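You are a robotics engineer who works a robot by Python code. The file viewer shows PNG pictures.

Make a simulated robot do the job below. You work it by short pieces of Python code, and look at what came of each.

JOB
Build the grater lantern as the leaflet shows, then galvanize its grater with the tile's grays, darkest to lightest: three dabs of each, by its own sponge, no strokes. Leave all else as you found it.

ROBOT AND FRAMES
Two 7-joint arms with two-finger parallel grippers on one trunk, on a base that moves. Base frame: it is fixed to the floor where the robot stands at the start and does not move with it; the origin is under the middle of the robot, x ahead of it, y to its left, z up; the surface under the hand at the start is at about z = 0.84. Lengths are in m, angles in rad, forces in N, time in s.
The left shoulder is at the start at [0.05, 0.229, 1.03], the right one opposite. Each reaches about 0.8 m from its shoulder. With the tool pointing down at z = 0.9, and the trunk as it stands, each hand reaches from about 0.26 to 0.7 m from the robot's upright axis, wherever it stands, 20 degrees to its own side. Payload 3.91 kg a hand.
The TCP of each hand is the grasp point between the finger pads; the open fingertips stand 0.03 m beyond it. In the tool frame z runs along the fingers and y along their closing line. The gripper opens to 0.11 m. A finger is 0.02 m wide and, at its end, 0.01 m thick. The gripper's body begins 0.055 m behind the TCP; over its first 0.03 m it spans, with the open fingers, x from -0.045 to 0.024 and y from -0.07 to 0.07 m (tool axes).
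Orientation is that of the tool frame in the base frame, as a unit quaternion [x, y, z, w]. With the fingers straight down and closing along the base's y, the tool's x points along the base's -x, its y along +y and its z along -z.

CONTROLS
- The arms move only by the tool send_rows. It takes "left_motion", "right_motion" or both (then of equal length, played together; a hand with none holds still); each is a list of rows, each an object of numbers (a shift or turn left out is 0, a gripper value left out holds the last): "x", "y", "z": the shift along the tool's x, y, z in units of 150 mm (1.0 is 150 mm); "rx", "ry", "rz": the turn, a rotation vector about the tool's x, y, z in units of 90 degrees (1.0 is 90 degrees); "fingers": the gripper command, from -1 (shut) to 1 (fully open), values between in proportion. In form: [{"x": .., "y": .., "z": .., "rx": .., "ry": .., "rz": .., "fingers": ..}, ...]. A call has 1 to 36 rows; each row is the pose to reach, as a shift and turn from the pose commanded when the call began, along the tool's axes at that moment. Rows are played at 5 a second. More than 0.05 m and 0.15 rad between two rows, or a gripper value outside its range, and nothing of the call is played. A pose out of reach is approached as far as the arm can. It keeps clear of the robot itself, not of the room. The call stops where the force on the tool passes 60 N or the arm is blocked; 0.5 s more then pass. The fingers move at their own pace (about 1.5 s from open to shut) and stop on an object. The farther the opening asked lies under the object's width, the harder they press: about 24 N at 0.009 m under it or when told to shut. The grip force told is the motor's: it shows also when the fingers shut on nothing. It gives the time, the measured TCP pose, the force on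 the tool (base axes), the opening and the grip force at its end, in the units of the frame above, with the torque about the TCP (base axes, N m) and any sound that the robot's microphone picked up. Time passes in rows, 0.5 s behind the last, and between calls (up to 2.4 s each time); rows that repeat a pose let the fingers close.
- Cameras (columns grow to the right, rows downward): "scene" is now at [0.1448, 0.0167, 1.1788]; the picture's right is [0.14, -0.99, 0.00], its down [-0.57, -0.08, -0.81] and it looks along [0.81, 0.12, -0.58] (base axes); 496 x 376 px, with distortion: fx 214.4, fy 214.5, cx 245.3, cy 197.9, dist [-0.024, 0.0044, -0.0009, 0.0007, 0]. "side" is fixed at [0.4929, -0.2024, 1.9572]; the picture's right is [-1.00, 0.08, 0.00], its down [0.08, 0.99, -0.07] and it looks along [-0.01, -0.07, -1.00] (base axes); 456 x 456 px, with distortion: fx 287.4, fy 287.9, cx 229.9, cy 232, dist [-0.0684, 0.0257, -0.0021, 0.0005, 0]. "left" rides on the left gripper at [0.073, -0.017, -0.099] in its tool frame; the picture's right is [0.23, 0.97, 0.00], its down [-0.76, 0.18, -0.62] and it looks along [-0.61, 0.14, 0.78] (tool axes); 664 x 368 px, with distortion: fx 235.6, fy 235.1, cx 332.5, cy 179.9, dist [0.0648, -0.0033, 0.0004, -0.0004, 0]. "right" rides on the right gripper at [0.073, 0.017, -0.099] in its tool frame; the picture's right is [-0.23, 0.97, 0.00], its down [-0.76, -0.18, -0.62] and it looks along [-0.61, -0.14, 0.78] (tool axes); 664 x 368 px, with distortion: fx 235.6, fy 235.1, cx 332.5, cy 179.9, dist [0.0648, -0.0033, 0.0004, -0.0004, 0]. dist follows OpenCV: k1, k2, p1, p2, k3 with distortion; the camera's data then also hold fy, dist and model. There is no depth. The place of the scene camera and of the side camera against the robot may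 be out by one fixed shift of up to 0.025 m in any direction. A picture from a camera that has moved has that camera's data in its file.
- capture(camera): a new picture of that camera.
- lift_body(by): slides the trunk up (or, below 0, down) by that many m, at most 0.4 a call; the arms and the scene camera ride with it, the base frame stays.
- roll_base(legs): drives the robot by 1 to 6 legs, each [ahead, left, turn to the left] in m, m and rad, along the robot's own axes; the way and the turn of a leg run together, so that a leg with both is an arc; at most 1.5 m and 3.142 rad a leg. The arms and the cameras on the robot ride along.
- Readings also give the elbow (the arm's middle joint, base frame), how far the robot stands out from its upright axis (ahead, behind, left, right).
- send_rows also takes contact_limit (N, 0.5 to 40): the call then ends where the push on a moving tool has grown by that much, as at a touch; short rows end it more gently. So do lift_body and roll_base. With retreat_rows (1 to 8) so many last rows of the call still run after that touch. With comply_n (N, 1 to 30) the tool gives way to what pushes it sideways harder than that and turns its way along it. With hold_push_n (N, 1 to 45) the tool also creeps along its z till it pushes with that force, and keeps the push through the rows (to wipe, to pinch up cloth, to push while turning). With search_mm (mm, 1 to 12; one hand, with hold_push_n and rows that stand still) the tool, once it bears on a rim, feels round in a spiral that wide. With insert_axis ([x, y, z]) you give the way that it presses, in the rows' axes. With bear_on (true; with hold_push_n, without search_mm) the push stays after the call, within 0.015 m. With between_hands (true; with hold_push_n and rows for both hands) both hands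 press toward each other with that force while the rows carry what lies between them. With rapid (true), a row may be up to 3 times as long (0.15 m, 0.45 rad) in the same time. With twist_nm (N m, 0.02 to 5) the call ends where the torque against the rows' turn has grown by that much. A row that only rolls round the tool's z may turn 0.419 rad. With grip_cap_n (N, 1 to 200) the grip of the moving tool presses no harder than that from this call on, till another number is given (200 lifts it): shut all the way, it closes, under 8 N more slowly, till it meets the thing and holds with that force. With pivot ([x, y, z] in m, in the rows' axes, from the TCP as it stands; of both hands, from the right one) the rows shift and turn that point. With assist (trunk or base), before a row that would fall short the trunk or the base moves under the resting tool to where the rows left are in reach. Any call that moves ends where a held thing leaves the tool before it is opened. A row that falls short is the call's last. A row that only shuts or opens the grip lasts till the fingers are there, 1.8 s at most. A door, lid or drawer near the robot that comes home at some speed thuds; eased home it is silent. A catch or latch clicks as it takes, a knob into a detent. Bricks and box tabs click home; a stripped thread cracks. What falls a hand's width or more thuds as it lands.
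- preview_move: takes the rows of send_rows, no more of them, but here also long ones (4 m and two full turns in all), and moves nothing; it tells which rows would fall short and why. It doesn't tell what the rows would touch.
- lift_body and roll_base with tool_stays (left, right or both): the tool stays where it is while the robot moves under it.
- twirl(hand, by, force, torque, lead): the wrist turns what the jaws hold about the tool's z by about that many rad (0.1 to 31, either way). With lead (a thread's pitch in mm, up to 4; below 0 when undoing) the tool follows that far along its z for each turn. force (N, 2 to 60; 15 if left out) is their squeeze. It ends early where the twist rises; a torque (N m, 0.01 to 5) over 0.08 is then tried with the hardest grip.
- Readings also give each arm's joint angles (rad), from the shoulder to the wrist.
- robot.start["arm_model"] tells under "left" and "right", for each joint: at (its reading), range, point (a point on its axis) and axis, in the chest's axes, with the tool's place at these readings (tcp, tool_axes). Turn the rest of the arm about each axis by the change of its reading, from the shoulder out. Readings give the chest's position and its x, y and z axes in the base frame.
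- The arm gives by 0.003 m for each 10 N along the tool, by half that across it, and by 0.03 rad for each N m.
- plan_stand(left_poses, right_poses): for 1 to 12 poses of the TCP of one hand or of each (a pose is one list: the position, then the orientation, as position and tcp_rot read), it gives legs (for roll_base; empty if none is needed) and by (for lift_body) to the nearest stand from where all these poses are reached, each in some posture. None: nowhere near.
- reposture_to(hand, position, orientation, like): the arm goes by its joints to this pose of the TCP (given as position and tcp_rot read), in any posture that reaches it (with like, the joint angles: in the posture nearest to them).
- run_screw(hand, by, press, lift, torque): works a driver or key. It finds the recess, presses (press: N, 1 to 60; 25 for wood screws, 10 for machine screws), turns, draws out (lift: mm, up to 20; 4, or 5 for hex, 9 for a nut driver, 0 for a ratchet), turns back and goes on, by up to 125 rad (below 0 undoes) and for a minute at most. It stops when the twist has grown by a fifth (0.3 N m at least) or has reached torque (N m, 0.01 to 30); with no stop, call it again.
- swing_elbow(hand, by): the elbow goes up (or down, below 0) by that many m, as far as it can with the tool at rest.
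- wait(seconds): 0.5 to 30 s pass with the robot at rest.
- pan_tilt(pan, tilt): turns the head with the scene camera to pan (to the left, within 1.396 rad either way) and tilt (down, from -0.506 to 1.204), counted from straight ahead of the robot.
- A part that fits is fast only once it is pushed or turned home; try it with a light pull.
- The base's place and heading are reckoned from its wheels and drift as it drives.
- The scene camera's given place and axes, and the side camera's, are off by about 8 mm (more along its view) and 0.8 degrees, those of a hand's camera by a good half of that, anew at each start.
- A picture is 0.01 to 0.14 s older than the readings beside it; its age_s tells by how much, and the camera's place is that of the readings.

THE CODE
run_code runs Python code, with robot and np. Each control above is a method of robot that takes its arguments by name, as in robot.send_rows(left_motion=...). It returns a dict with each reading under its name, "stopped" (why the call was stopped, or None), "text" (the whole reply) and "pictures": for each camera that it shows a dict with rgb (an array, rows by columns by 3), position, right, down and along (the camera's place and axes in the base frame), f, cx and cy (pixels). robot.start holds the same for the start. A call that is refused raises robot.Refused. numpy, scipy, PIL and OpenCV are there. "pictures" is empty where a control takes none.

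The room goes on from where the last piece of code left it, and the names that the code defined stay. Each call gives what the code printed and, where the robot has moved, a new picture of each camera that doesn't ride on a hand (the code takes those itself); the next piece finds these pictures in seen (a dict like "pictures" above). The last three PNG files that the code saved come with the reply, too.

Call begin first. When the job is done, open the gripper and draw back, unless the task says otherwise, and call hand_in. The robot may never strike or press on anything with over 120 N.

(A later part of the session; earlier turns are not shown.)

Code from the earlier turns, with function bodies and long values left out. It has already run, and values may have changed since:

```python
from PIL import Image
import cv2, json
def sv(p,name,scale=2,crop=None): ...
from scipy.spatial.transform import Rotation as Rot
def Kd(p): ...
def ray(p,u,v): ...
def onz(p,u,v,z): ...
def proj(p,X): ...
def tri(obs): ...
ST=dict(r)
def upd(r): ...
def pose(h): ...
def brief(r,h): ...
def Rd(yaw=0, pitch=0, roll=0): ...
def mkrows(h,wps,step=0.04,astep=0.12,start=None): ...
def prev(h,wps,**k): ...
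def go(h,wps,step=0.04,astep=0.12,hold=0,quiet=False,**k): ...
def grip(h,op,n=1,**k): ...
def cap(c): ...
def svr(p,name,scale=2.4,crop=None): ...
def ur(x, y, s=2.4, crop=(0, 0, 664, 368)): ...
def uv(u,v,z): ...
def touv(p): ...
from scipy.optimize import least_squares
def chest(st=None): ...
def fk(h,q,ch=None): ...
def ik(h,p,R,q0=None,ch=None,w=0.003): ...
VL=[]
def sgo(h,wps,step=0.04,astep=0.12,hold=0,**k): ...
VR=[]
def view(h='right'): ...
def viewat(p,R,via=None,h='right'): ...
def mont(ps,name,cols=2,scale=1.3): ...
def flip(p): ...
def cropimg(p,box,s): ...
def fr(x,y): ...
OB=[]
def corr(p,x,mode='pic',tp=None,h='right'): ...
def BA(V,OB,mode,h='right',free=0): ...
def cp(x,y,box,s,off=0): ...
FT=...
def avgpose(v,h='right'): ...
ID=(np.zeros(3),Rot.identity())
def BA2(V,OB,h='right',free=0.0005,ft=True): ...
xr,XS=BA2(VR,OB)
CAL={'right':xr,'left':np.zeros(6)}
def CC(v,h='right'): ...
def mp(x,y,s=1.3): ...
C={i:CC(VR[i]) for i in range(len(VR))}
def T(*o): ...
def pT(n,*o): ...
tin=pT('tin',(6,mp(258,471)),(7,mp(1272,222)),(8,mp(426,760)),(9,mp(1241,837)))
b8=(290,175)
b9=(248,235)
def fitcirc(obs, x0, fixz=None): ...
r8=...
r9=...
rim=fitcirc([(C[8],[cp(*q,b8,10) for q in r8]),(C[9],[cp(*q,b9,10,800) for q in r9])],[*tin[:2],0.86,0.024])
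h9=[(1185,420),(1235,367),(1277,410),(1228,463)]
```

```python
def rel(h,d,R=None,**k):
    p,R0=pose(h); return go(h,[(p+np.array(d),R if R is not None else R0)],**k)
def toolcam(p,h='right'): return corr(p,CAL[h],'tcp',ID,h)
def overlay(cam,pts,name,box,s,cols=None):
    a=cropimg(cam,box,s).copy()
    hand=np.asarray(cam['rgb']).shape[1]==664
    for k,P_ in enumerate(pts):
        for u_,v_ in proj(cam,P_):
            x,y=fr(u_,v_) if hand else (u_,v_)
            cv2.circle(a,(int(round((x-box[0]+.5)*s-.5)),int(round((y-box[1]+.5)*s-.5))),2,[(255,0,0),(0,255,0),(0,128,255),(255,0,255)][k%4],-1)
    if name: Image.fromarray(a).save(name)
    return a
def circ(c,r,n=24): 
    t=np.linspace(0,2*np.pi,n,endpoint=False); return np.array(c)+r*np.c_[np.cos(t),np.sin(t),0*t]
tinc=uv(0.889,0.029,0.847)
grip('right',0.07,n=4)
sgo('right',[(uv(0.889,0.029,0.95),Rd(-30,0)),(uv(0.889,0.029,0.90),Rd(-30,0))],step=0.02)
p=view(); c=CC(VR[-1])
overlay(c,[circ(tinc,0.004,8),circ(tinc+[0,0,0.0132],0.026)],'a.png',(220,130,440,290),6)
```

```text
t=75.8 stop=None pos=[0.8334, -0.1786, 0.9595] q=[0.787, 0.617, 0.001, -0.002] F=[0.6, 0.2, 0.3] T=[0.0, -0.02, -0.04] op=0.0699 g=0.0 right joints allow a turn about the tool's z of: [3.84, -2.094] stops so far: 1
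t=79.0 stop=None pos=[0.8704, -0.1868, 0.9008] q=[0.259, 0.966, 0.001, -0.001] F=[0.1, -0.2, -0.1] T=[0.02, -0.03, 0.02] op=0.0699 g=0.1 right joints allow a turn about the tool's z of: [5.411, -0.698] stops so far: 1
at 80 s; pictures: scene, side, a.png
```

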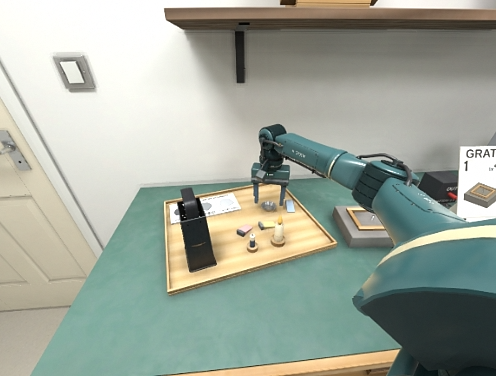

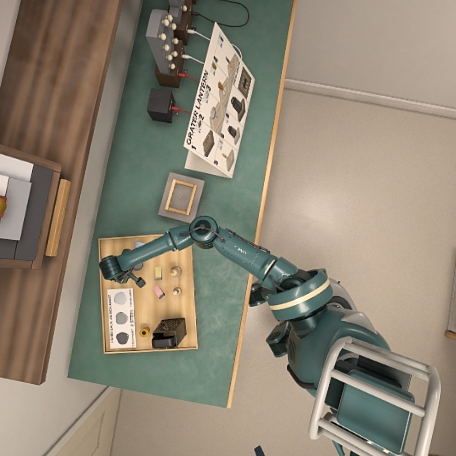

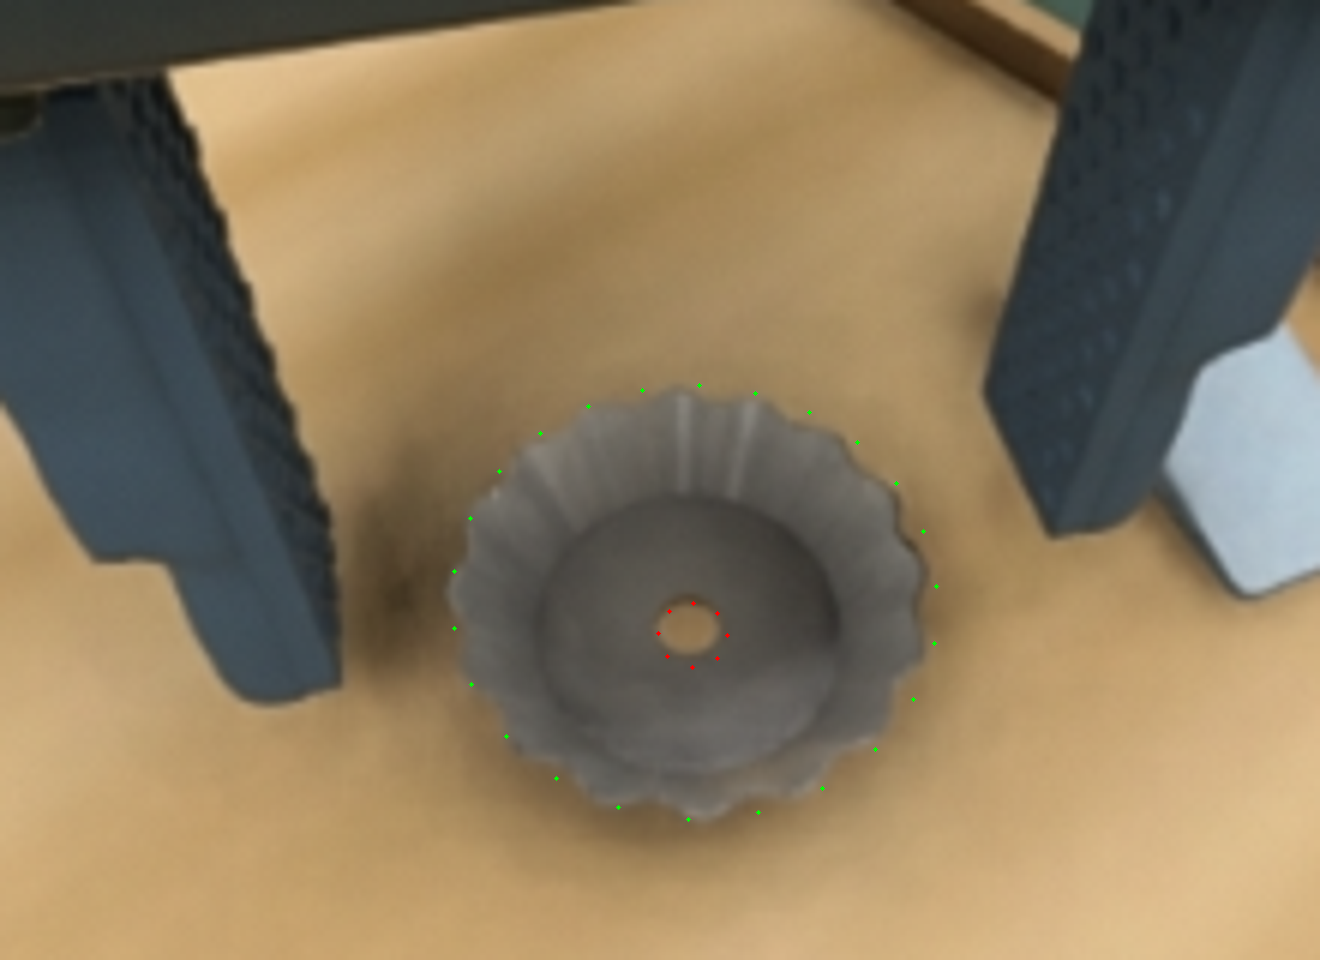

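```python
go('right',[(uv(0.8895,0.0295,0.8805),Rd(-30,0))],step=0.005,contact_limit=5)
grip('right',0.0,n=3,grip_cap_n=12)
p=view(); brief(ST,'right'); pT0=p
Image.fromarray(cropimg(p,(220,130,440,290),6)).save('a.png')
```

```text
t=80.9 stop=None pos=[0.8702, -0.187, 0.8788] q=[0.259, 0.966, 0.001, -0.002] F=[-0.9, 1.0, 0.4] T=[0.02, 0.03, 0.03] op=0.0699 g=0.1 right joints allow a turn about the tool's z of: [5.411, -0.698] stops so far: 1
t=82.5 stop=None pos=[0.87, -0.1846, 0.8794] q=[0.259, 0.966, -0.001, 0.001] F=[0.4, 0.6, -0.3] T=[-0.02, -0.02, 0.03] op=0.0513 g=10.3 right joints allow a turn about the tool's z of: [5.411, -0.698] stops so far: 1
t=83.0 stop=None pos=[0.87, -0.1847, 0.8794] q=[0.259, 0.966, -0.001, 0.001] F=[-0.4, -0.2, 0.5] T=[0.01, -0.02, 0.0] op=0.0513 g=10.3 stops so far: 1
at 83 s; pictures: scene, side, a.png
```

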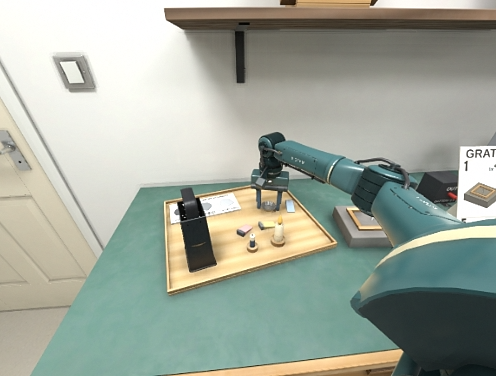

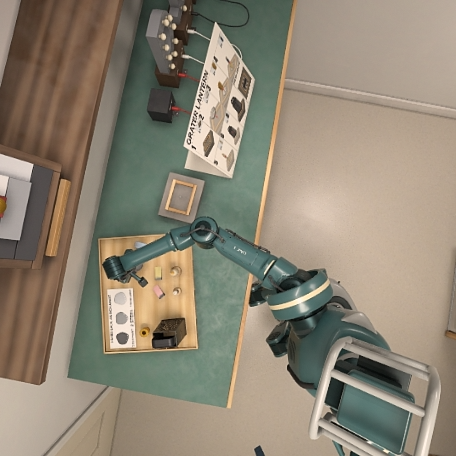

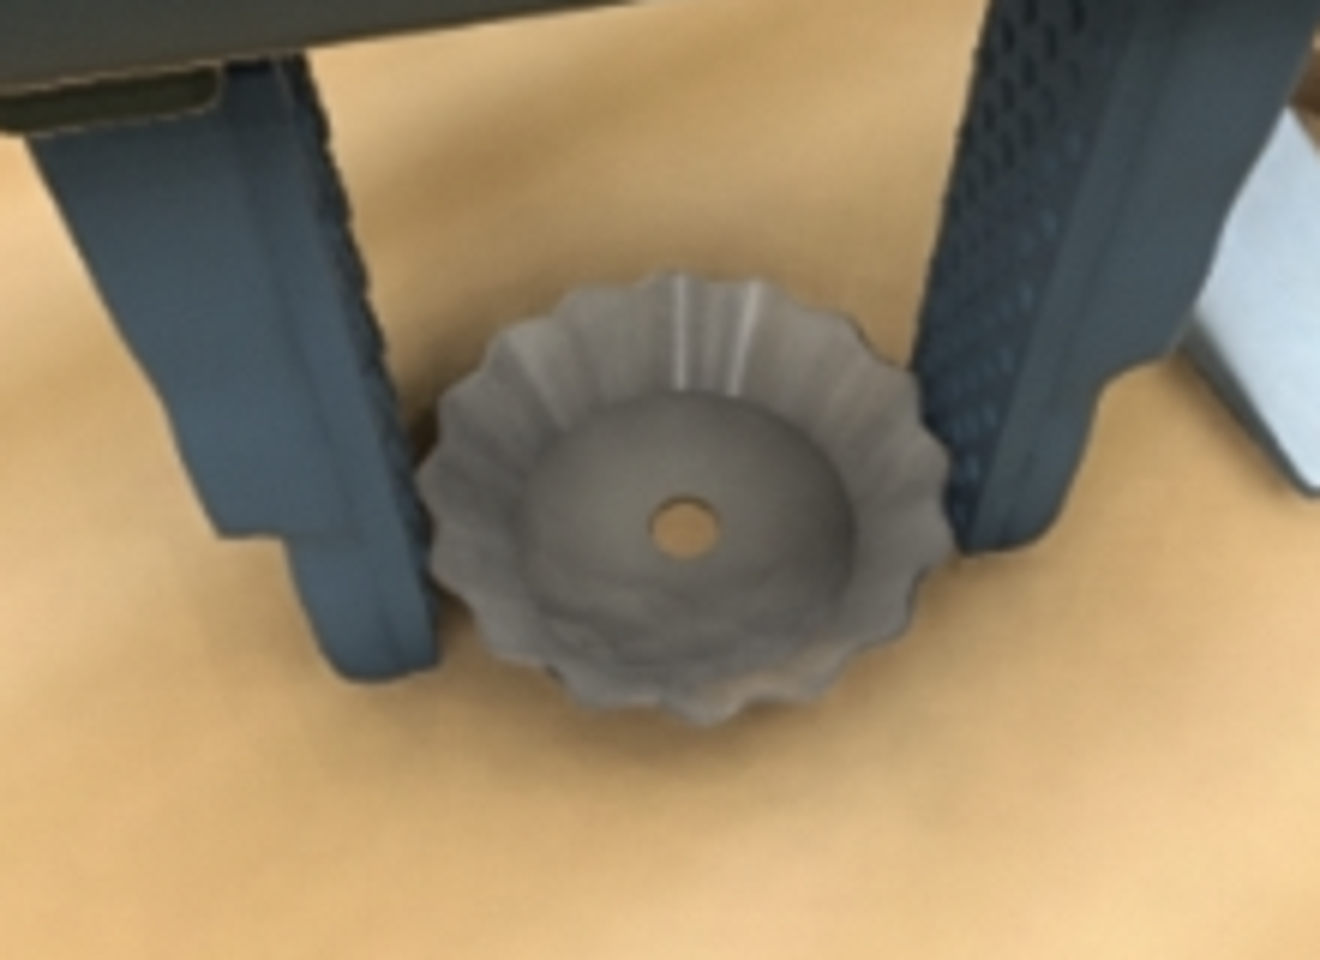

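```python
PEG=XS['peg'].copy()
rel('right',[0,0,0.03],step=0.01)
sgo('right',[(uv(0.889,0.029,0.98),Rd(-30,0)),(uv(0.85,-0.1,0.98),Rd(-30,0)),([*PEG[:2],0.98],Rd(-30,0)),([*PEG[:2],0.945],Rd(-30,0))],step=0.025)
print(touv(np.array(ST['right_elbow'])))
p=view(); c=CC(VR[-1])
overlay(c,[list(XS.values())],'a.png',(200,130,500,368),5)
```

```text
t=84.1 stop=None pos=[0.8693, -0.1857, 0.9078] q=[0.259, 0.966, -0.001, 0.001] F=[0.5, 0.3, -0.6] T=[0.03, -0.02, -0.02] op=0.0513 g=10.0 right joints allow a turn about the tool's z of: [5.411, -0.698] stops so far: 1
t=88.1 stop=None pos=[0.6785, -0.4231, 0.9472] q=[0.259, 0.966, 0.0, -0.002] F=[0.1, -0.2, 0.3] T=[0.01, -0.02, -0.02] op=0.0513 g=10.9 right joints allow a turn about the tool's z of: [6.283, -0.349] stops so far: 1
[ 0.4688 -0.287   1.1928]
at 89 s; pictures: scene, side, a.png
```

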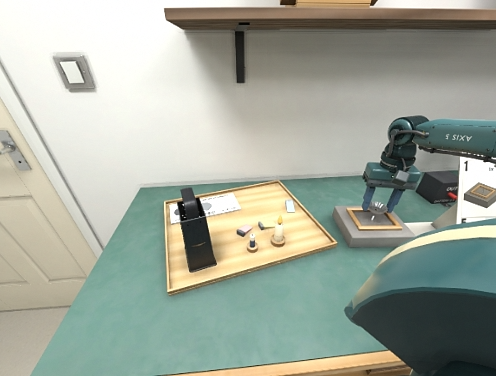

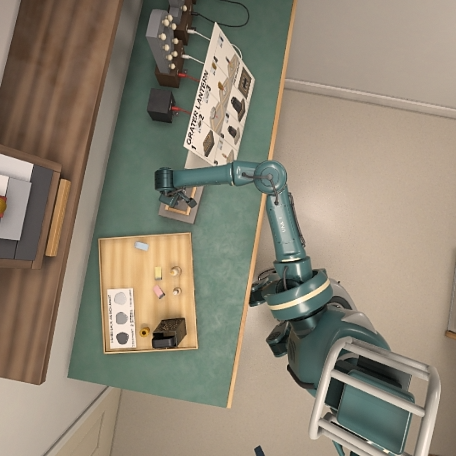

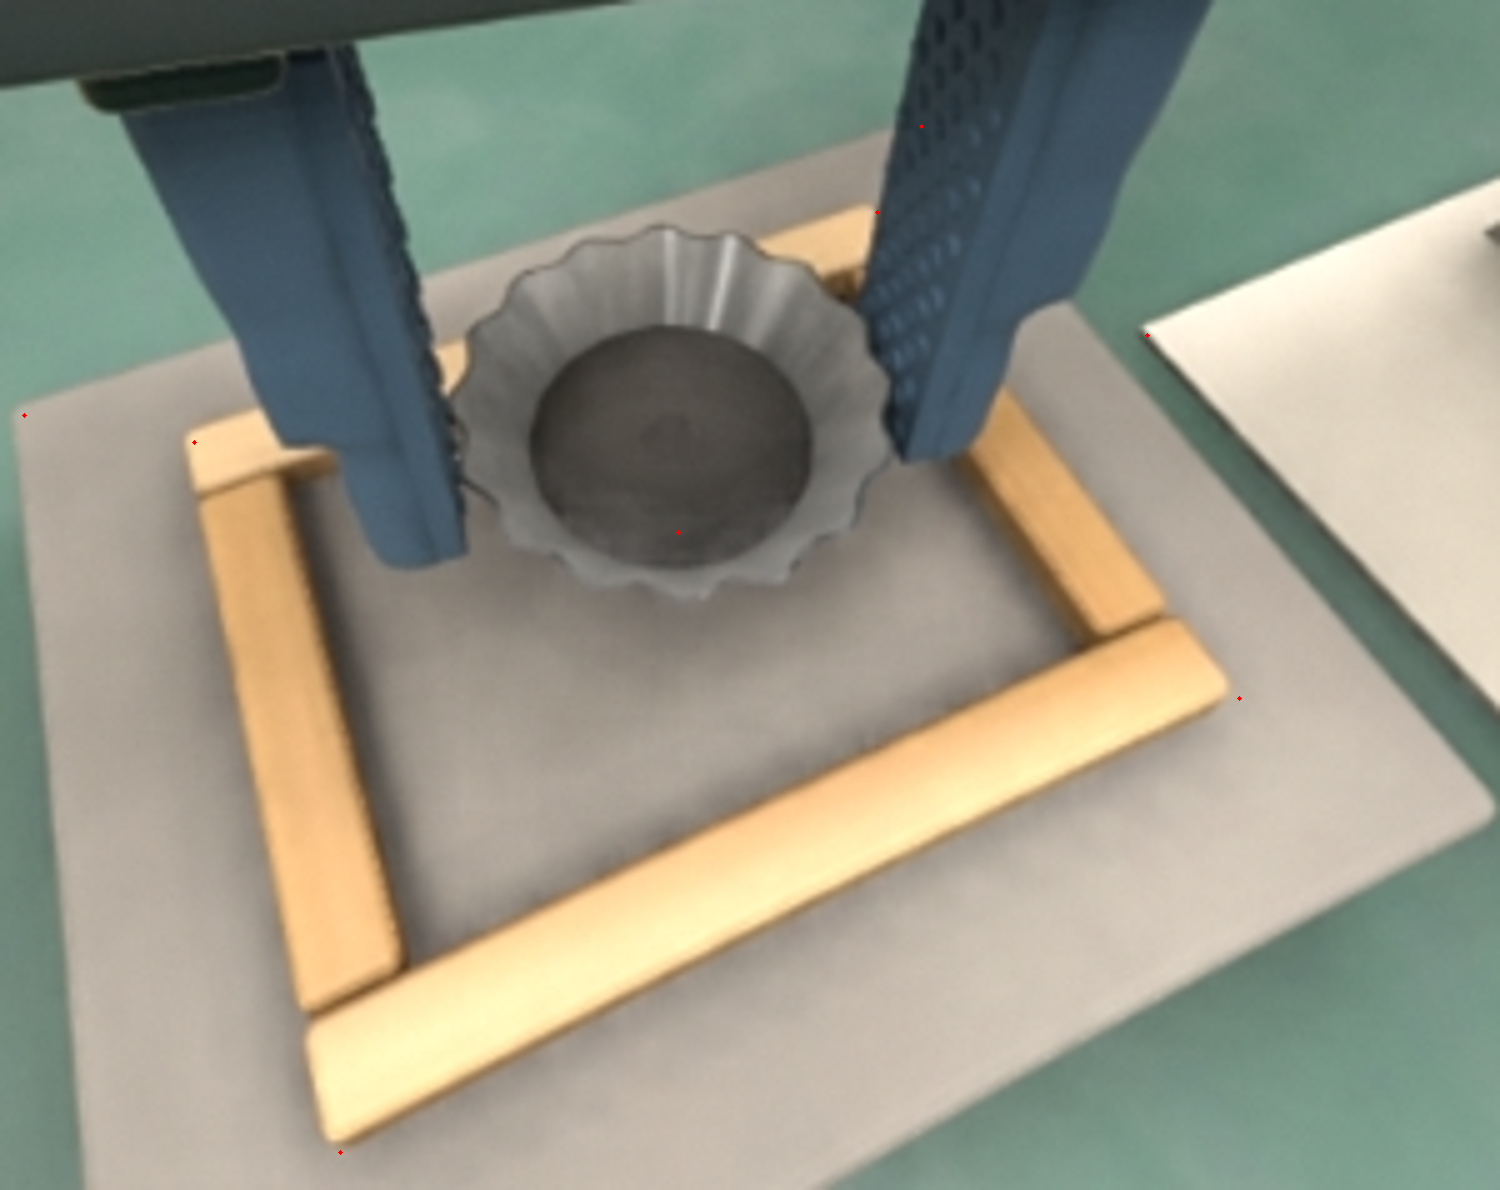

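```python
from scipy.ndimage import map_coordinates
SL0=np.array([PEG[0],PEG[1],0.879]); SYAW=np.radians(-14-5.8)
MD=dict(Ao=0.046,Bo=0.0587,Ai=0.034,Bi=0.0467,hf=0.0097,As=0.069,Bs=0.084)
def rect(A,B,z): return np.array([[-A,B,z],[A,B,z],[A,-B,z],[-A,-B,z]])
def slabpose(x): return SL0+x[:3],Rot.from_rotvec(x[3:6])*Rot.from_euler('z',SYAW)
def edgepts(md,sel):
    # sel rows: kind,(edge idx),top(1/0),t
    out=[]
    for kind,e,top,t in sel:
        R_=rect(md['Ao'],md['Bo'],md['hf']*top) if kind==0 else rect(md['Ai'],md['Bi'],md['hf']*top) if kind==1 else rect(md['As'],md['Bs'],-0.039*(1-top))
        out.append(R_[e]+(R_[(e+1)%4]-R_[e])*t)
    return np.array(out)
NRM=np.array([[0,1,0],[1,0,0],[0,-1,0],[-1,0,0.]])
def findedges(cam,x,md,rng=4):
    o,R=slabpose(x); cl=R.inv().apply(cam['position']-o)
    img=np.asarray(cam['rgb']).astype(float)
    sel=[]
    for kind,(A,B) in enumerate([(md['Ao'],md['Bo']),(md['Ai'],md['Bi']),(md['As'],md['Bs'])]):
        for e in range(4):
            out=cl@NRM[e]-(B if e%2==0 else A)
            if kind==0: ok=out<-0.003
            elif kind==1: ok=out>0.003
            else: ok=out<-0.003
            top=1
            if not ok:
                if kind==0 and out>0.003: top=0
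                else: continue
            for t in np.linspace(0.1,0.9,30): sel.append((kind,e,top,t))
    Pm=edgepts(md,sel); P2=edgepts(md,[(k,e,tp,t+0.01) for k,e,tp,t in sel])
    q=proj(cam,R.apply(Pm)+o); q2=proj(cam,R.apply(P2)+o); q3=proj(cam,R.apply(Pm+0.001*NRM[[s[1] for s in sel]])+o)
    tg=q2-q; tg/=np.linalg.norm(tg,axis=1)[:,None]; n=np.c_[-tg[:,1],tg[:,0]]; n*=np.sign(((q3-q)*n).sum(1))[:,None]
    ss=np.arange(-rng-3,rng+3.01,0.25); res=[]
    for s_,qi,ni in zip(sel,q,n):
        if s_[0]==1: ni=-ni
        L=qi+ss[:,None]*ni
        if L[:,0].min()<1 or L[:,1].min()<1 or L[:,0].max()>662 or L[:,1].max()>366: continue
        col=np.array([map_coordinates(img[...,k],[L[:,1],L[:,0]],order=1) for k in range(3)]).T
        sm=col.sum(1)+1
        f=(col[:,0]-col[:,2]) if s_[0]<2 else (col[:,0]-col[:,1])
        g=np.convolve(-np.gradient(f),np.ones(5)/5,'same'); g[:10]=0; g[-10:]=0
        k=int(np.argmax(g))
        if k<=10 or k>=len(ss)-11: continue
        a=slice(k-10,k-6); b=slice(k+7,k+11)
        fa,fb=f[a].mean(),f[b].mean(); ca,cb=fa/sm[a].mean(),fb/sm[b].mean()
        if s_[0]<2:
            if not(ca>0.10 and -0.005<cb<0.08 and fa-fb>30 and sm[b].mean()>150): continue
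        else:
            if not(0.0<ca<0.045 and cb<-0.04 and col[b,1].mean()>col[b,2].mean()): continue
        seg=f[k-8:k+9]; mid=(fa+fb)/2; j=np.where((seg[:-1]>=mid)&(seg[1:]<mid))[0]
        if len(j)!=1: continue
        j=j[0]; s0=ss[k-8+j]+0.25*(seg[j]-mid)/(seg[j]-seg[j+1])
        res.append((s_,qi+s0*ni,ni))
    return res
def eres(cam,x,md,E):
    o,R=slabpose(x); q=proj(cam,R.apply(edgepts(md,[e[0] for e in E]))+o)
    return ((q-np.array([e[1] for e in E]))*np.array([e[2] for e in E])).sum(1)
def track(cam,md=None,pr=0.003,rr=0.003):
    md=md or MD; x=np.zeros(6)
    for rng in (5,3,2):
        E=findedges(cam,x,md,rng)
        s=least_squares(lambda x:np.r_[eres(cam,x,md,E)/0.6,x[:3]/pr,x[3:]/rr],x,x_scale=0.001,loss='soft_l1'); x=s.x
    return x,E,float(np.sqrt(np.mean(eres(cam,x,md,E)**2)))
ids=[0,1,2,3,4,5,len(VR)-1]; cams=[CC(VR[i]) for i in ids]
TR=[track(c) for c in cams]
for t in TR: print(t[0],len(t[1]),t[2])
keys=list(MD)
def f(z):
    md=dict(zip(keys,z[:7])); X=z[7:].reshape(-1,6)
    return np.concatenate([np.r_[eres(c,x,md,t[1])/0.6,x[:3]/0.0007,x[3:]/0.002] for c,x,t in zip(cams,X,TR)])
s=least_squares(f,np.r_[[MD[k] for k in keys],np.ravel([t[0] for t in TR])],x_scale=0.001,loss='soft_l1')
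MD=dict(zip(keys,s.x[:7])); print(MD); print(s.x[7:].reshape(-1,6))
TR=[track(c) for c in cams]
for i,c,t in zip(ids,cams,TR):
    o,R=slabpose(t[0]); s_=''
    for j,n,px in OB:
        if j==i and n=='peg': s_=R.inv().apply(onz(c,*px,o[2]+0.017)-o)
    print(t[0],len(t[1]),round(t[2],2),s_)
```

```text
[ 0.0009  0.0016  0.0011 -0.0019  0.0022  0.0033] 270 0.5797534532556379
[ 0.0004  0.0001  0.0004 -0.0002  0.0009  0.004 ] 208 0.8227751144292387
[ 0.      0.0002  0.     -0.0011 -0.0058  0.0045] 242 0.6927659096513908
[ 0.     -0.0006 -0.      0.0042 -0.0022  0.0035] 205 0.7213909614119279
[ 0.0003  0.0013  0.0009  0.0024 -0.0024  0.0055] 185 0.1446932503234623
[0.0012 0.0004 0.0011 0.0057 0.0036 0.0016] 256 0.43341285577382505
[ 0.001   0.0006  0.0017 -0.0005 -0.0062  0.0019] 197 0.6461233150643654
{'Ao': np.float64(0.04587555624078394), 'Bo': np.float64(0.05833753604967518), 'Ai': np.float64(0.03526042621117944), 'Bi': np.float64(0.04730221921728494), 'hf': np.float64(0.010041306784828334), 'As': np.float64(0.06956377000788706), 'Bs': np.float64(0.08445993742490185)}
[[ 0.0015  0.0011  0.0003  0.0001  0.0096  0.002 ]
 [ 0.0007 -0.      0.0001 -0.0002  0.0079  0.0029]
 [ 0.0003 -0.0004 -0.0004  0.0035  0.0033  0.0041]
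 [-0.0001 -0.0011 -0.0008  0.0029 -0.0006  0.0039]
 [ 0.      0.0004 -0.      0.0022 -0.001   0.0045]
 [ 0.0004  0.0003  0.0004  0.0007 -0.012   0.0036]
 [ 0.0016  0.0006  0.0011 -0.0009  0.0073  0.0015]]
[0.0015 0.0011 0.0003 0.0005 0.011  0.0027] 269 0.35 [-0.0014 -0.0002  0.017 ]
[ 0.0008 -0.      0.0001 -0.0003  0.0086  0.0033] 208 0.43 [-0.0007 -0.0003  0.017 ]
[ 0.0003 -0.0004 -0.0004  0.0045  0.0041  0.0043] 242 0.21 [-0.0002 -0.0003  0.017 ]
[-0.0001 -0.0011 -0.0008  0.0035 -0.001   0.0043] 206 0.34 [-0.0001 -0.0002  0.017 ]
[-0.0001 -0.     -0.0003  0.0029 -0.0013  0.0059] 207 0.68 [-0.0003  0.0002  0.017 ]
[ 0.0005  0.0003  0.0005  0.0011 -0.0136  0.0037] 259 0.27 [0.0002 0.0001 0.017 ]
[ 0.0016  0.0006  0.001  -0.0017  0.0074  0.0023] 178 0.21
at 89 s; pictures: none, as the robot has not moved
```

```python
MD.update(rf=0.001,rs=0.001,bias=0.0)
def eres(cam,x,md,E):
    o,R=slabpose(x); sel=[e[0] for e in E]
    kind=np.array([s[0] for s in sel]); ed=np.array([s[1] for s in sel]); top=np.array([s[2] for s in sel])
    t=np.array([s[3] for s in sel])
    RR=np.array([[rect(md['Ao'],md['Bo'],0),rect(md['Ao'],md['Bo'],md['hf'])],[rect(md['Ai'],md['Bi'],0),rect(md['Ai'],md['Bi'],md['hf'])],[rect(md['As'],md['Bs'],-0.039),rect(md['As'],md['Bs'],0)]])
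    a=RR[kind,top,ed]; b=RR[kind,top,(ed+1)%4]; Pm=a+(b-a)*t[:,None]
    N=NRM[ed]*np.where(kind==1,-1,1)[:,None]; Z=np.array([0,0,1.])*(2*top-1)[:,None]
    rho=np.where(kind==2,md['rs'],md['rf'])[:,None]
    cl=R.inv().apply(cam['position']-o)
    m=np.cross(b-a,Pm-cl); m/=np.linalg.norm(m,axis=1)[:,None]; m*=np.sign((m*(N+Z)).sum(1))[:,None]
    Pm=Pm+rho*(m-N-Z)
    q=proj(cam,R.apply(Pm)+o)
    return ((q-np.array([e[1] for e in E]))*np.array([e[2] for e in E])).sum(1)+md['bias']*(kind<2)
keys=list(MD); nk=len(keys)
TPs=[avgpose(VR[i]) for i in ids]
def f(z):
    md=dict(zip(keys,z[:nk])); md['bias']*=1000; xc=z[nk:nk+6]; ft=z[nk+6:nk+8]; g=z[nk+8:nk+13]; X=z[nk+13:].reshape(-1,6); res=[]
    for i,tp,x,t in zip(ids,TPs,X,TR):
        c=corr(VR[i][0],xc,'tcp',tp); xx=x+np.r_[g[:3],0,0,g[3]]
        res+=[eres(c,xx,md,t[1])/0.8,x[:3]/0.0006,x[3:]/0.0015]
        o,R=slabpose(xx)
        for j,n,px in OB:
            if j==i and n=='peg': res.append((proj(c,o+R.apply([0,0,0.017+g[4]]))[0]-px)/0.3)
    c0=corr(VR[0][0],xc,'tcp',ID)
    for (a,b),px in FT['right']: res.append((proj(c0,[a*(0.01+ft[0]),b*0.055,0.03+ft[1]])[0]-px)/0.35)
    res+=[xc[:3]/0.003,xc[3:]/0.006,ft/0.001,[(md['rf']-0.001)/0.001,(md['rs']-0.001)/0.001,md['bias']/0.3]]
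    return np.concatenate(res)
s=least_squares(f,np.r_[[MD[k] for k in keys],CAL['right'],np.zeros(7),np.zeros(6*len(ids))],x_scale=0.001,loss='soft_l1')
z=s.x; print(dict(zip(keys,z[:nk].round(4)))); print('cam',z[nk:nk+8],'glob',z[nk+8:nk+13]); print(z[nk+13:].reshape(-1,6)); print(s.cost,s.fun[-19:-11])
```

```text
{'Ao': np.float64(0.0462), 'Bo': np.float64(0.0585), 'Ai': np.float64(0.0345), 'Bi': np.float64(0.0467), 'hf': np.float64(0.0086), 'As': np.float64(0.0694), 'Bs': np.float64(0.0842), 'rf': np.float64(0.0023), 'rs': np.float64(0.0043), 'bias': np.float64(-0.0002)}
cam [ 0.0011 -0.0035  0.0032 -0.0041  0.0034 -0.0014 -0.0004 -0.0001] glob [ 0.0003  0.0004  0.0037  0.0045 -0.0025]
[[ 0.0008  0.0011  0.0011 -0.0001  0.0003  0.    ]
 [-0.0004 -0.0001  0.0002 -0.0002  0.0004  0.    ]
 [-0.0003 -0.0005 -0.0005 -0.0002  0.0001  0.0005]
 [-0.0004 -0.0012 -0.0009  0.0002 -0.0002  0.0001]
 [-0.0003  0.0003 -0.0002 -0.0001 -0.0003  0.0003]
 [ 0.0002 -0.     -0.0001 -0.0002 -0.0002 -0.0006]
 [ 0.0009  0.0003  0.0007 -0.0003  0.0001 -0.0004]]
44.94762707038929 [-0.9887 -0.0186  0.4653  0.013   0.5532  0.1011 -0.0045  0.2289]
at 89 s; pictures: none, as the robot has not moved
```

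```python
MD=dict(zip(keys,z[:nk])); MD['bias']*=1000; CAL['right']=z[nk:nk+6].copy(); g=z[nk+8:nk+13]
SL0=SL0+g[:3]; SYAW+=g[3]; PH=0.017+g[4]; PEG=SL0+[0,0,PH]; print(PEG)
def slabtool(h='right',v=None):
    v=v or (VR if h=='right' else VL)[-1]
    c=CC(v,h); x,E,rms=track(c,pr=0.003,rr=0.0015); o,R=slabpose(x); t,Rt=avgpose(v,h)
    print('track',x,len(E),round(rms,2))
    return o,R,t,Rt
tc=toolcam(pT0)
hole=onz(tc,*cp(685,527,(220,130),6),0.0325); print('hole in tool',hole)
tips=[(420,485),(440,400),(493,340),(575,290),(668,272),(765,278),(850,315),(912,372),(950,462),(952,548),(905,630),(820,695),(710,725),(595,712),(495,655),(435,575)]
def f(x): return [np.linalg.norm(onz(tc,*cp(*q,(220,130),6),x[2])[:2]-x[:2])-0.026 for q in tips]
print(least_squares(f,[0,0,0.019],x_scale=0.001).x)
def align(feat,zfeat,h='right',top=None):
    # puts tool-frame point feat over the pin axis, at zfeat above the slab's floor
    o,R,t,Rt=slabtool(h); w=t+Rt.apply(feat); d=o+[0,0,zfeat]-w
    print('off',touv(d)); return d
d=align(hole,PH+0.003); rel('right',d,step=0.004,hold=1)
p=view(); d=align(hole,PH+0.003)
o,R,t,Rt=slabtool()
overlay(CC(VR[-1]),[circ(o+[0,0,PH],0.003,8)],'a.png',(270,160,400,270),10);
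```

```text
[ 0.6769 -0.4224  0.8971]
hole in tool [-0.0016 -0.0003  0.0325]
[-0.0008 -0.0002  0.0205]
track [ 0.001   0.0003  0.0007 -0.0004  0.0002 -0.0009] 159 0.1
off [-0.0024  0.0016 -0.0137]
t=89.9 stop=None pos=[0.6744, -0.4215, 0.9327] q=[0.259, 0.966, 0.0, -0.001] F=[-0.2, 0.0, 0.0] T=[-0.02, 0.0, -0.02] op=0.0513 g=10.3 right joints allow a turn about the tool's z of: [5.585, -0.349] stops so far: 1
track [ 0.0002 -0.0003 -0.0009  0.0001  0.0001  0.    ] 167 0.15
off [ 0.001   0.0002 -0.0005]
track [ 0.0002 -0.0003 -0.0009  0.0001  0.0001  0.    ] 167 0.15
at 90 s; pictures: scene, side, a.png
```

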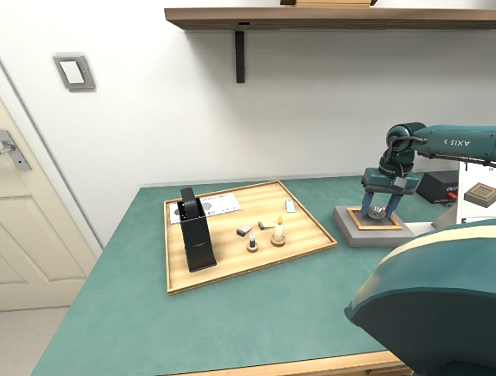

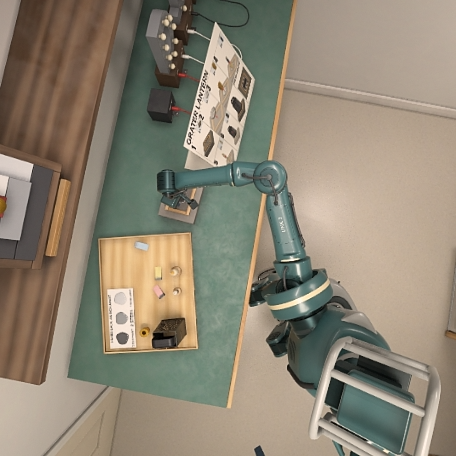

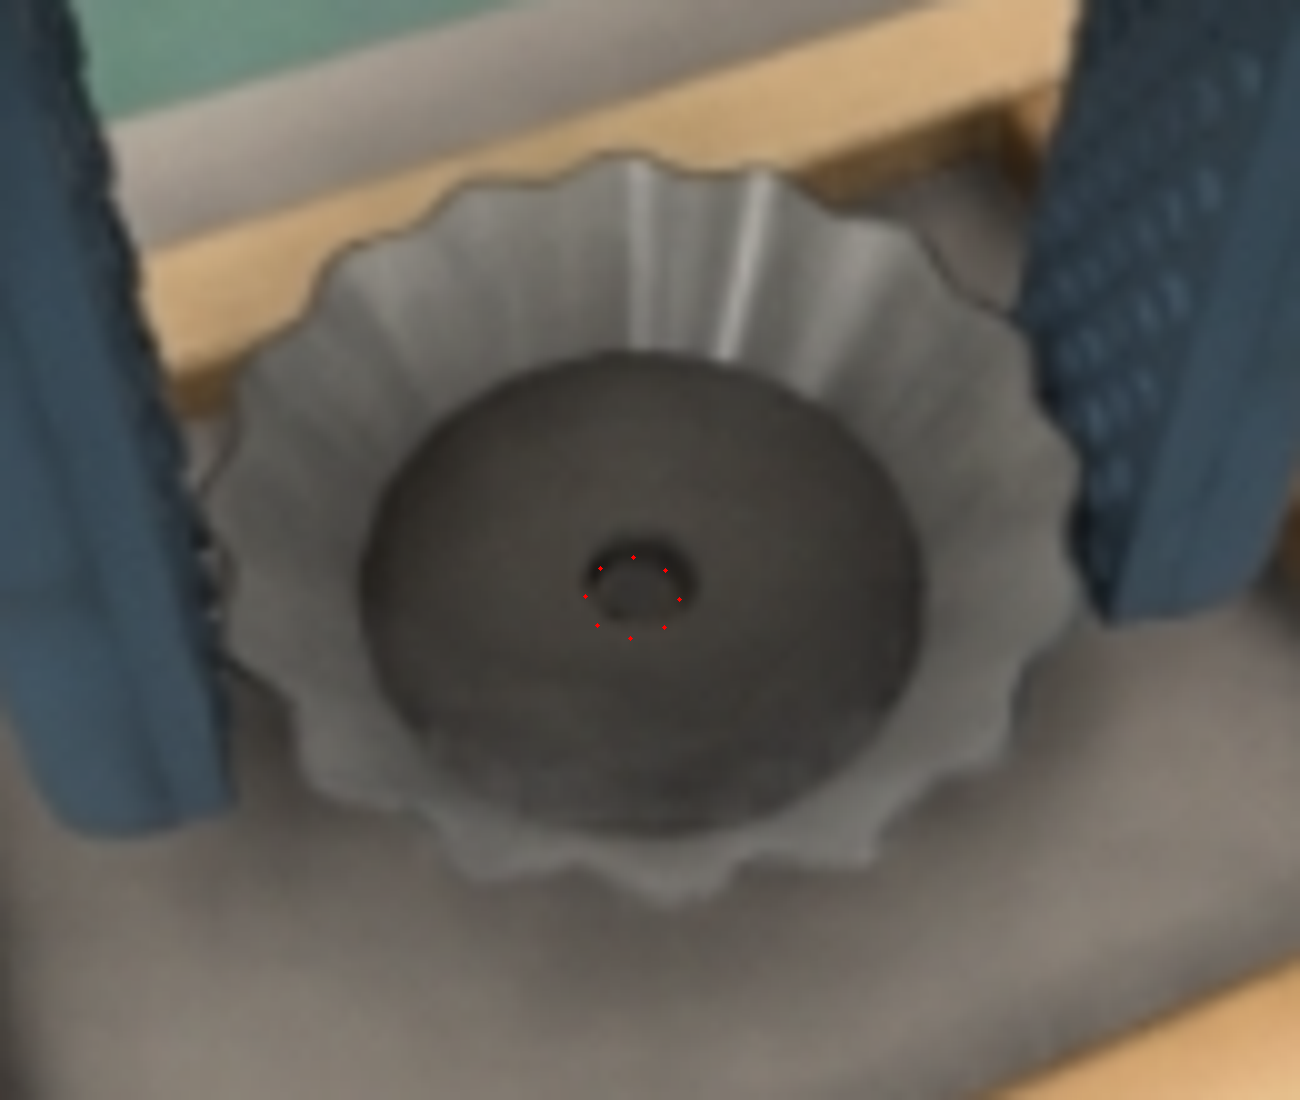

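```python
hole=onz(tc,*cp(685,527,(220,130),6),0.0330)
d=align(hole,PH+0.002); rel('right',d,hold=1)
p=view(); d=align(hole,PH+0.002)
rel('right',[0,0,-0.008],step=0.001,contact_limit=3)
p=view(); d=align(hole,0)
o,R,t,Rt=slabtool()
overlay(CC(VR[-1]),[circ(o+[0,0,PH],0.003,8)],'a.png',(270,160,400,270),10);
```

```text
track [ 0.0002 -0.0003 -0.0009  0.0001  0.0001  0.    ] 167 0.15
off [ 0.0007  0.0003 -0.001 ]
t=91.0 stop=None pos=[0.6771, -0.4202, 0.9314] q=[0.259, 0.966, 0.0, -0.001] F=[-0.8, -0.2, -0.6] T=[0.01, -0.01, 0.02] op=0.0513 g=10.3 right joints allow a turn about the tool's z of: [5.585, -0.349] stops so far: 1
track [ 0.0008  0.0001 -0.0009 -0.0002 -0.      0.0001] 164 0.13
off [-0.0004 -0.0006  0.0001]
t=93.3 stop=stopped in row 7 (right hand): the force on the tool changed by as much as was asked; the commanded pose now lies on the row's line, as far along as the tool got pos=[0.6757, -0.4209, 0.9279] q=[0.259, 0.966, 0.0, -0.002] F=[0.7, -0.8, 0.8] T=[0.0, -0.06, -0.01] op=0.0513 g=10.2 right joints allow a turn about the tool's z of: [6.283, -0.349] stops so far: 1 stopped in row 7 (right hand): the force on the tool changed by as much as was asked; the commanded pose now lies on the row's line, as far along as the tool got
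track [ 0.0001 -0.0001 -0.0008 -0.0001 -0.     -0.0001] 160 0.13
off [-0.0004 -0.0003 -0.0131]
track [ 0.0001 -0.0001 -0.0008 -0.0001 -0.     -0.0001] 160 0.13
at 94 s; pictures: scene, side, a.png
```

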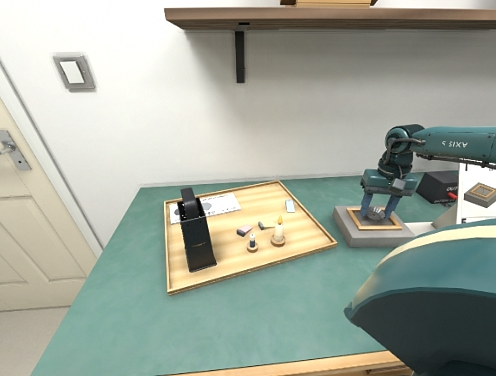

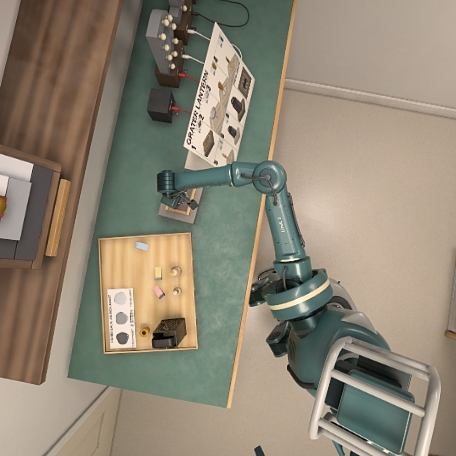

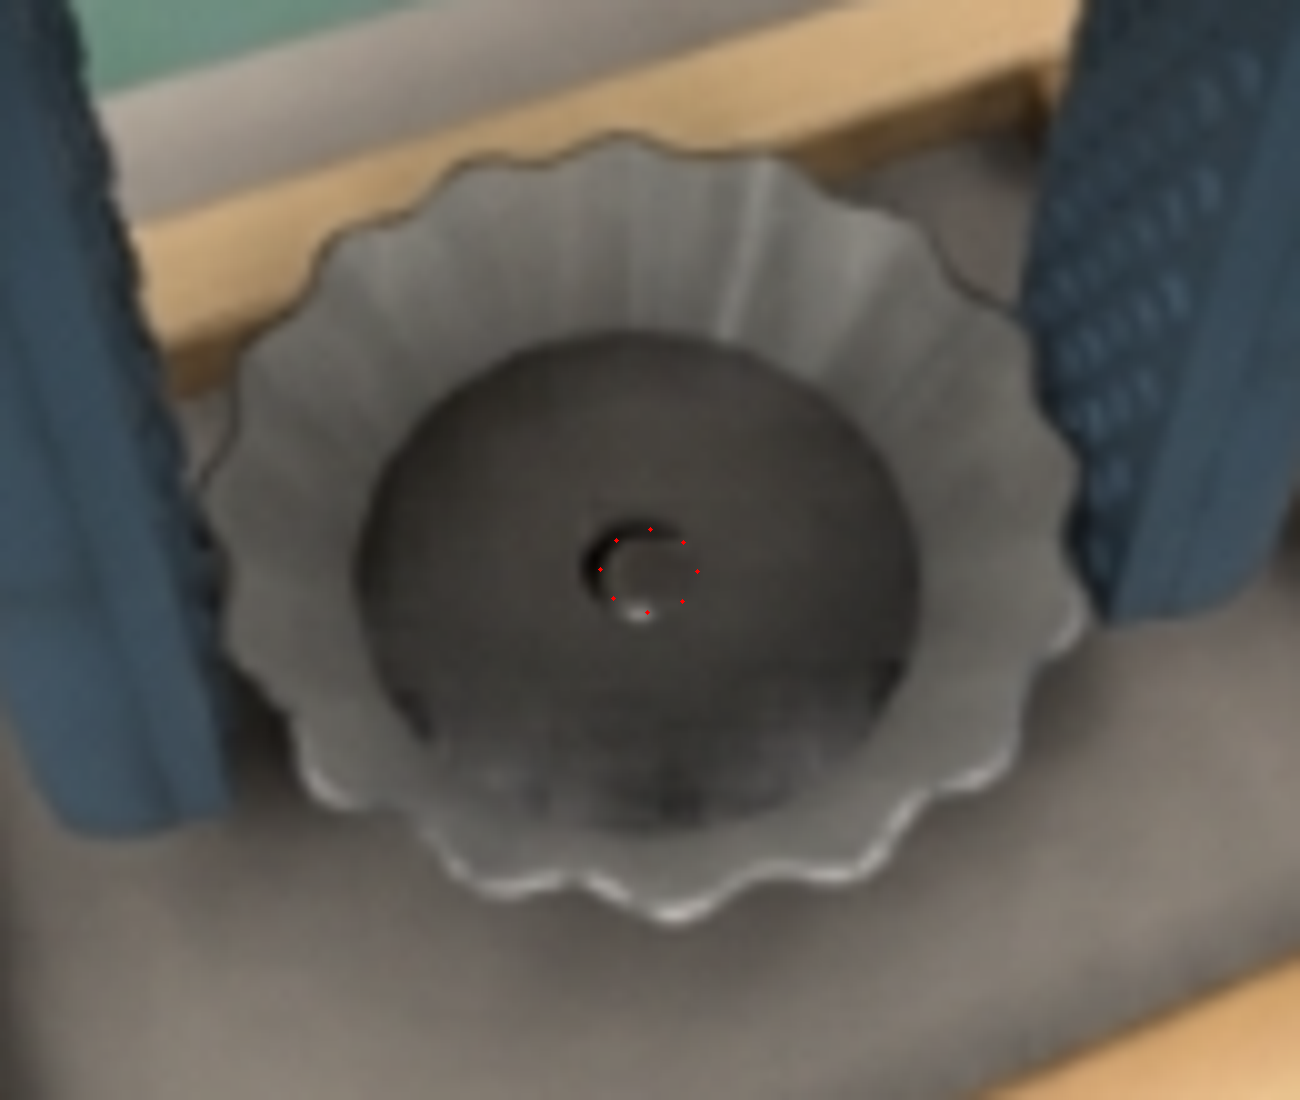

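```python
Rt=pose('right')[1]
rel('right',Rt.apply([0.0003,-0.0007,0]),hold=1)
p=view(); d=align(hole,0); o,R,t,Rt=slabtool()
A=overlay(CC(VR[-1]),[circ(o+[0,0,PH],0.003,8)],None,(290,175,380,265),9);
rel('right',[0,0,-0.004],step=0.001,contact_limit=3)
p=view(); d=align(hole,0); o,R,t,Rt=slabtool()
B=overlay(CC(VR[-1]),[circ(o+[0,0,PH],0.003,8)],None,(290,175,380,265),9);
Image.fromarray(np.hstack([A,B])).save('a.png')
```

```text
t=94.3 stop=None pos=[0.6754, -0.4227, 0.9283] q=[0.259, 0.966, 0.0, -0.001] F=[-0.6, -0.2, -0.6] T=[0.01, -0.02, -0.03] op=0.0513 g=10.3 right joints allow a turn about the tool's z of: [6.283, -0.349] stops so far: 1
track [ 0.0007 -0.0008 -0.0012  0.0001 -0.     -0.    ] 158 0.13
off [ 0.0008  0.0008 -0.0132]
track [ 0.0007 -0.0008 -0.0012  0.0001 -0.     -0.    ] 158 0.13
t=96.2 stop=None pos=[0.6747, -0.4213, 0.9265] q=[0.259, 0.966, 0.0, -0.001] F=[-0.2, 0.8, 0.5] T=[0.01, 0.02, 0.01] op=0.0513 g=10.2 right joints allow a turn about the tool's z of: [6.283, -0.349] stops so far: 1
track [ 0.0001 -0.      0.0005  0.     -0.0001  0.0005] 153 0.14
off [ 0.0004  0.0006 -0.0097]
track [ 0.0001 -0.      0.0005  0.     -0.0001  0.0005] 153 0.14
at 97 s; pictures: scene, side, a.png
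```

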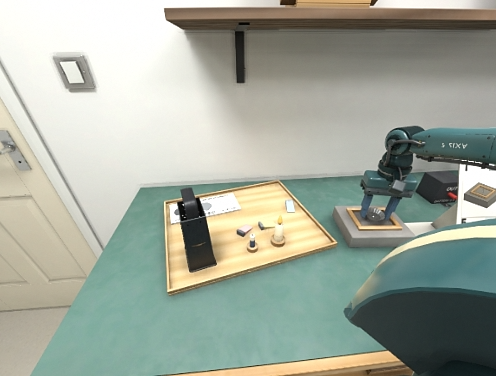

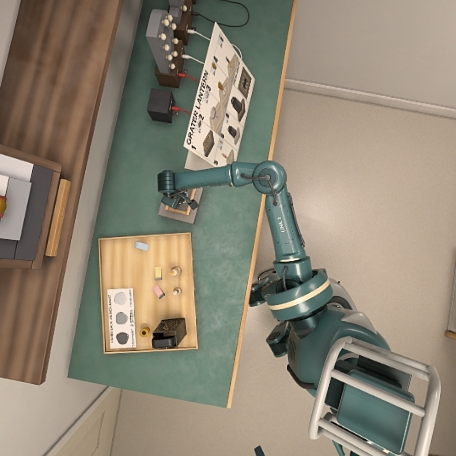

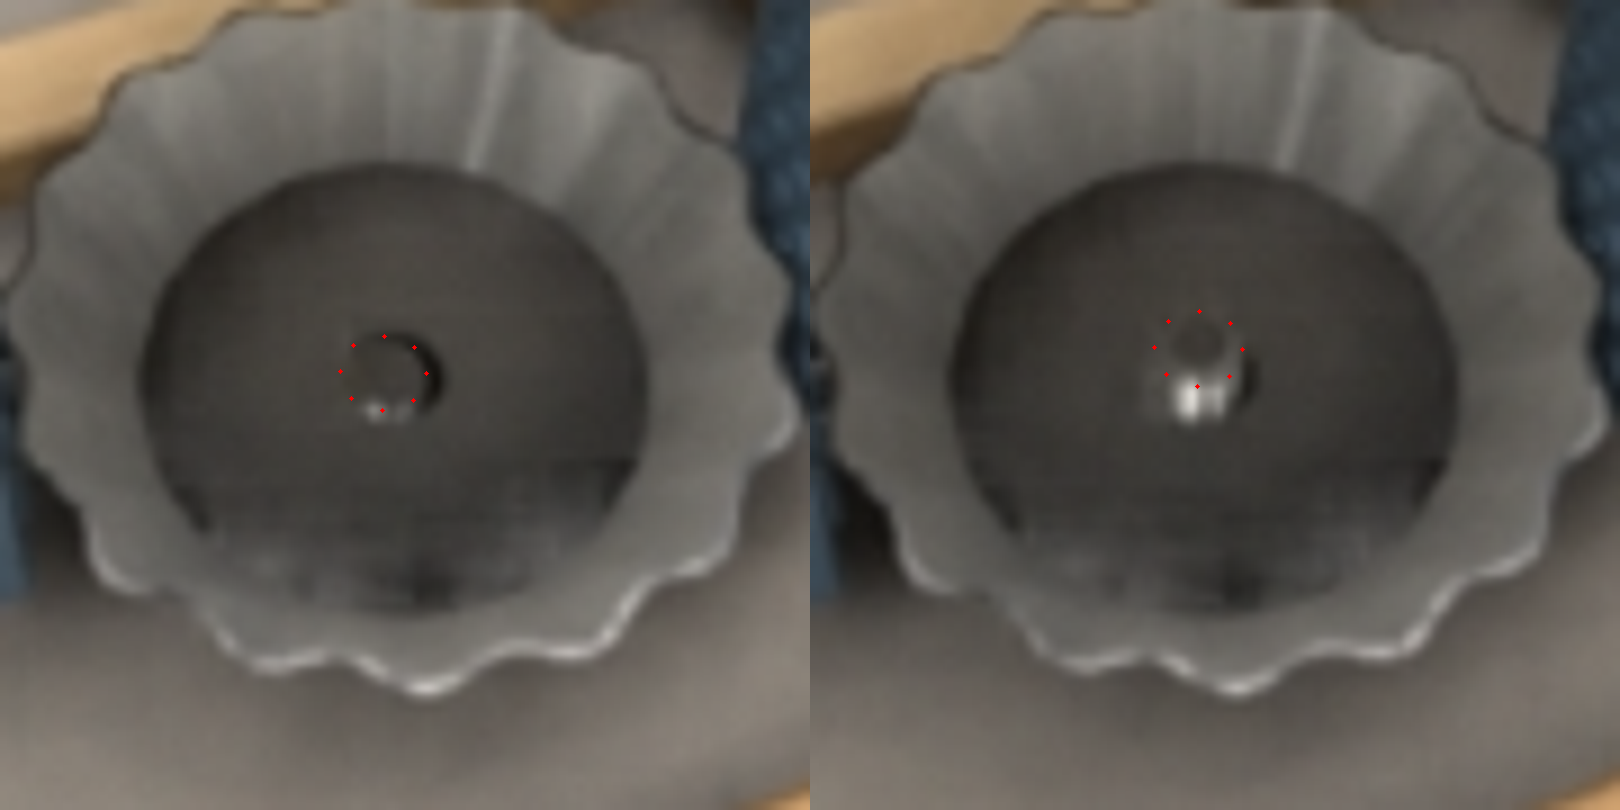

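```python
rel('right',[0,0,-0.016],step=0.001,contact_limit=4)
p=view(); brief(ST,'right'); d=align(hole,0); o,R,t,Rt=slabtool()
overlay(CC(VR[-1]),[circ(o+[0,0,PH],0.003,8)],'a.png',(220,130,440,290),6);
```

```text
t=100.4 stop=stopped in row 16 (right hand): the force on the tool changed by as much as was asked; the commanded pose now lies on the row's line, as far along as the tool got pos=[0.6764, -0.4215, 0.9123] q=[0.259, 0.966, 0.0, -0.001] F=[-0.8, 0.0, 0.3] T=[-0.03, -0.06, 0.0] op=0.0513 g=10.5 right joints allow a turn about the tool's z of: [6.283, -0.349] stops so far: 1 stopped in row 16 (right hand): the force on the tool changed by as much as was asked; the commanded pose now lies on the row's line, as far along as the tool got
t=100.9 stop=None pos=[0.6763, -0.4215, 0.9123] q=[0.259, 0.966, 0.0, 0.0] F=[2.0, -0.9, 0.6] T=[-0.01, -0.08, -0.02] op=0.0513 g=10.6 stops so far: 1
track [ 0.0008  0.0002 -0.0013  0.0001 -0.0001  0.0003] 136 0.12
off [-0.0003  0.0007  0.002 ]
track [ 0.0008  0.0002 -0.0013  0.0001 -0.0001  0.0003] 136 0.12
at 101 s; pictures: scene, side, a.png
```

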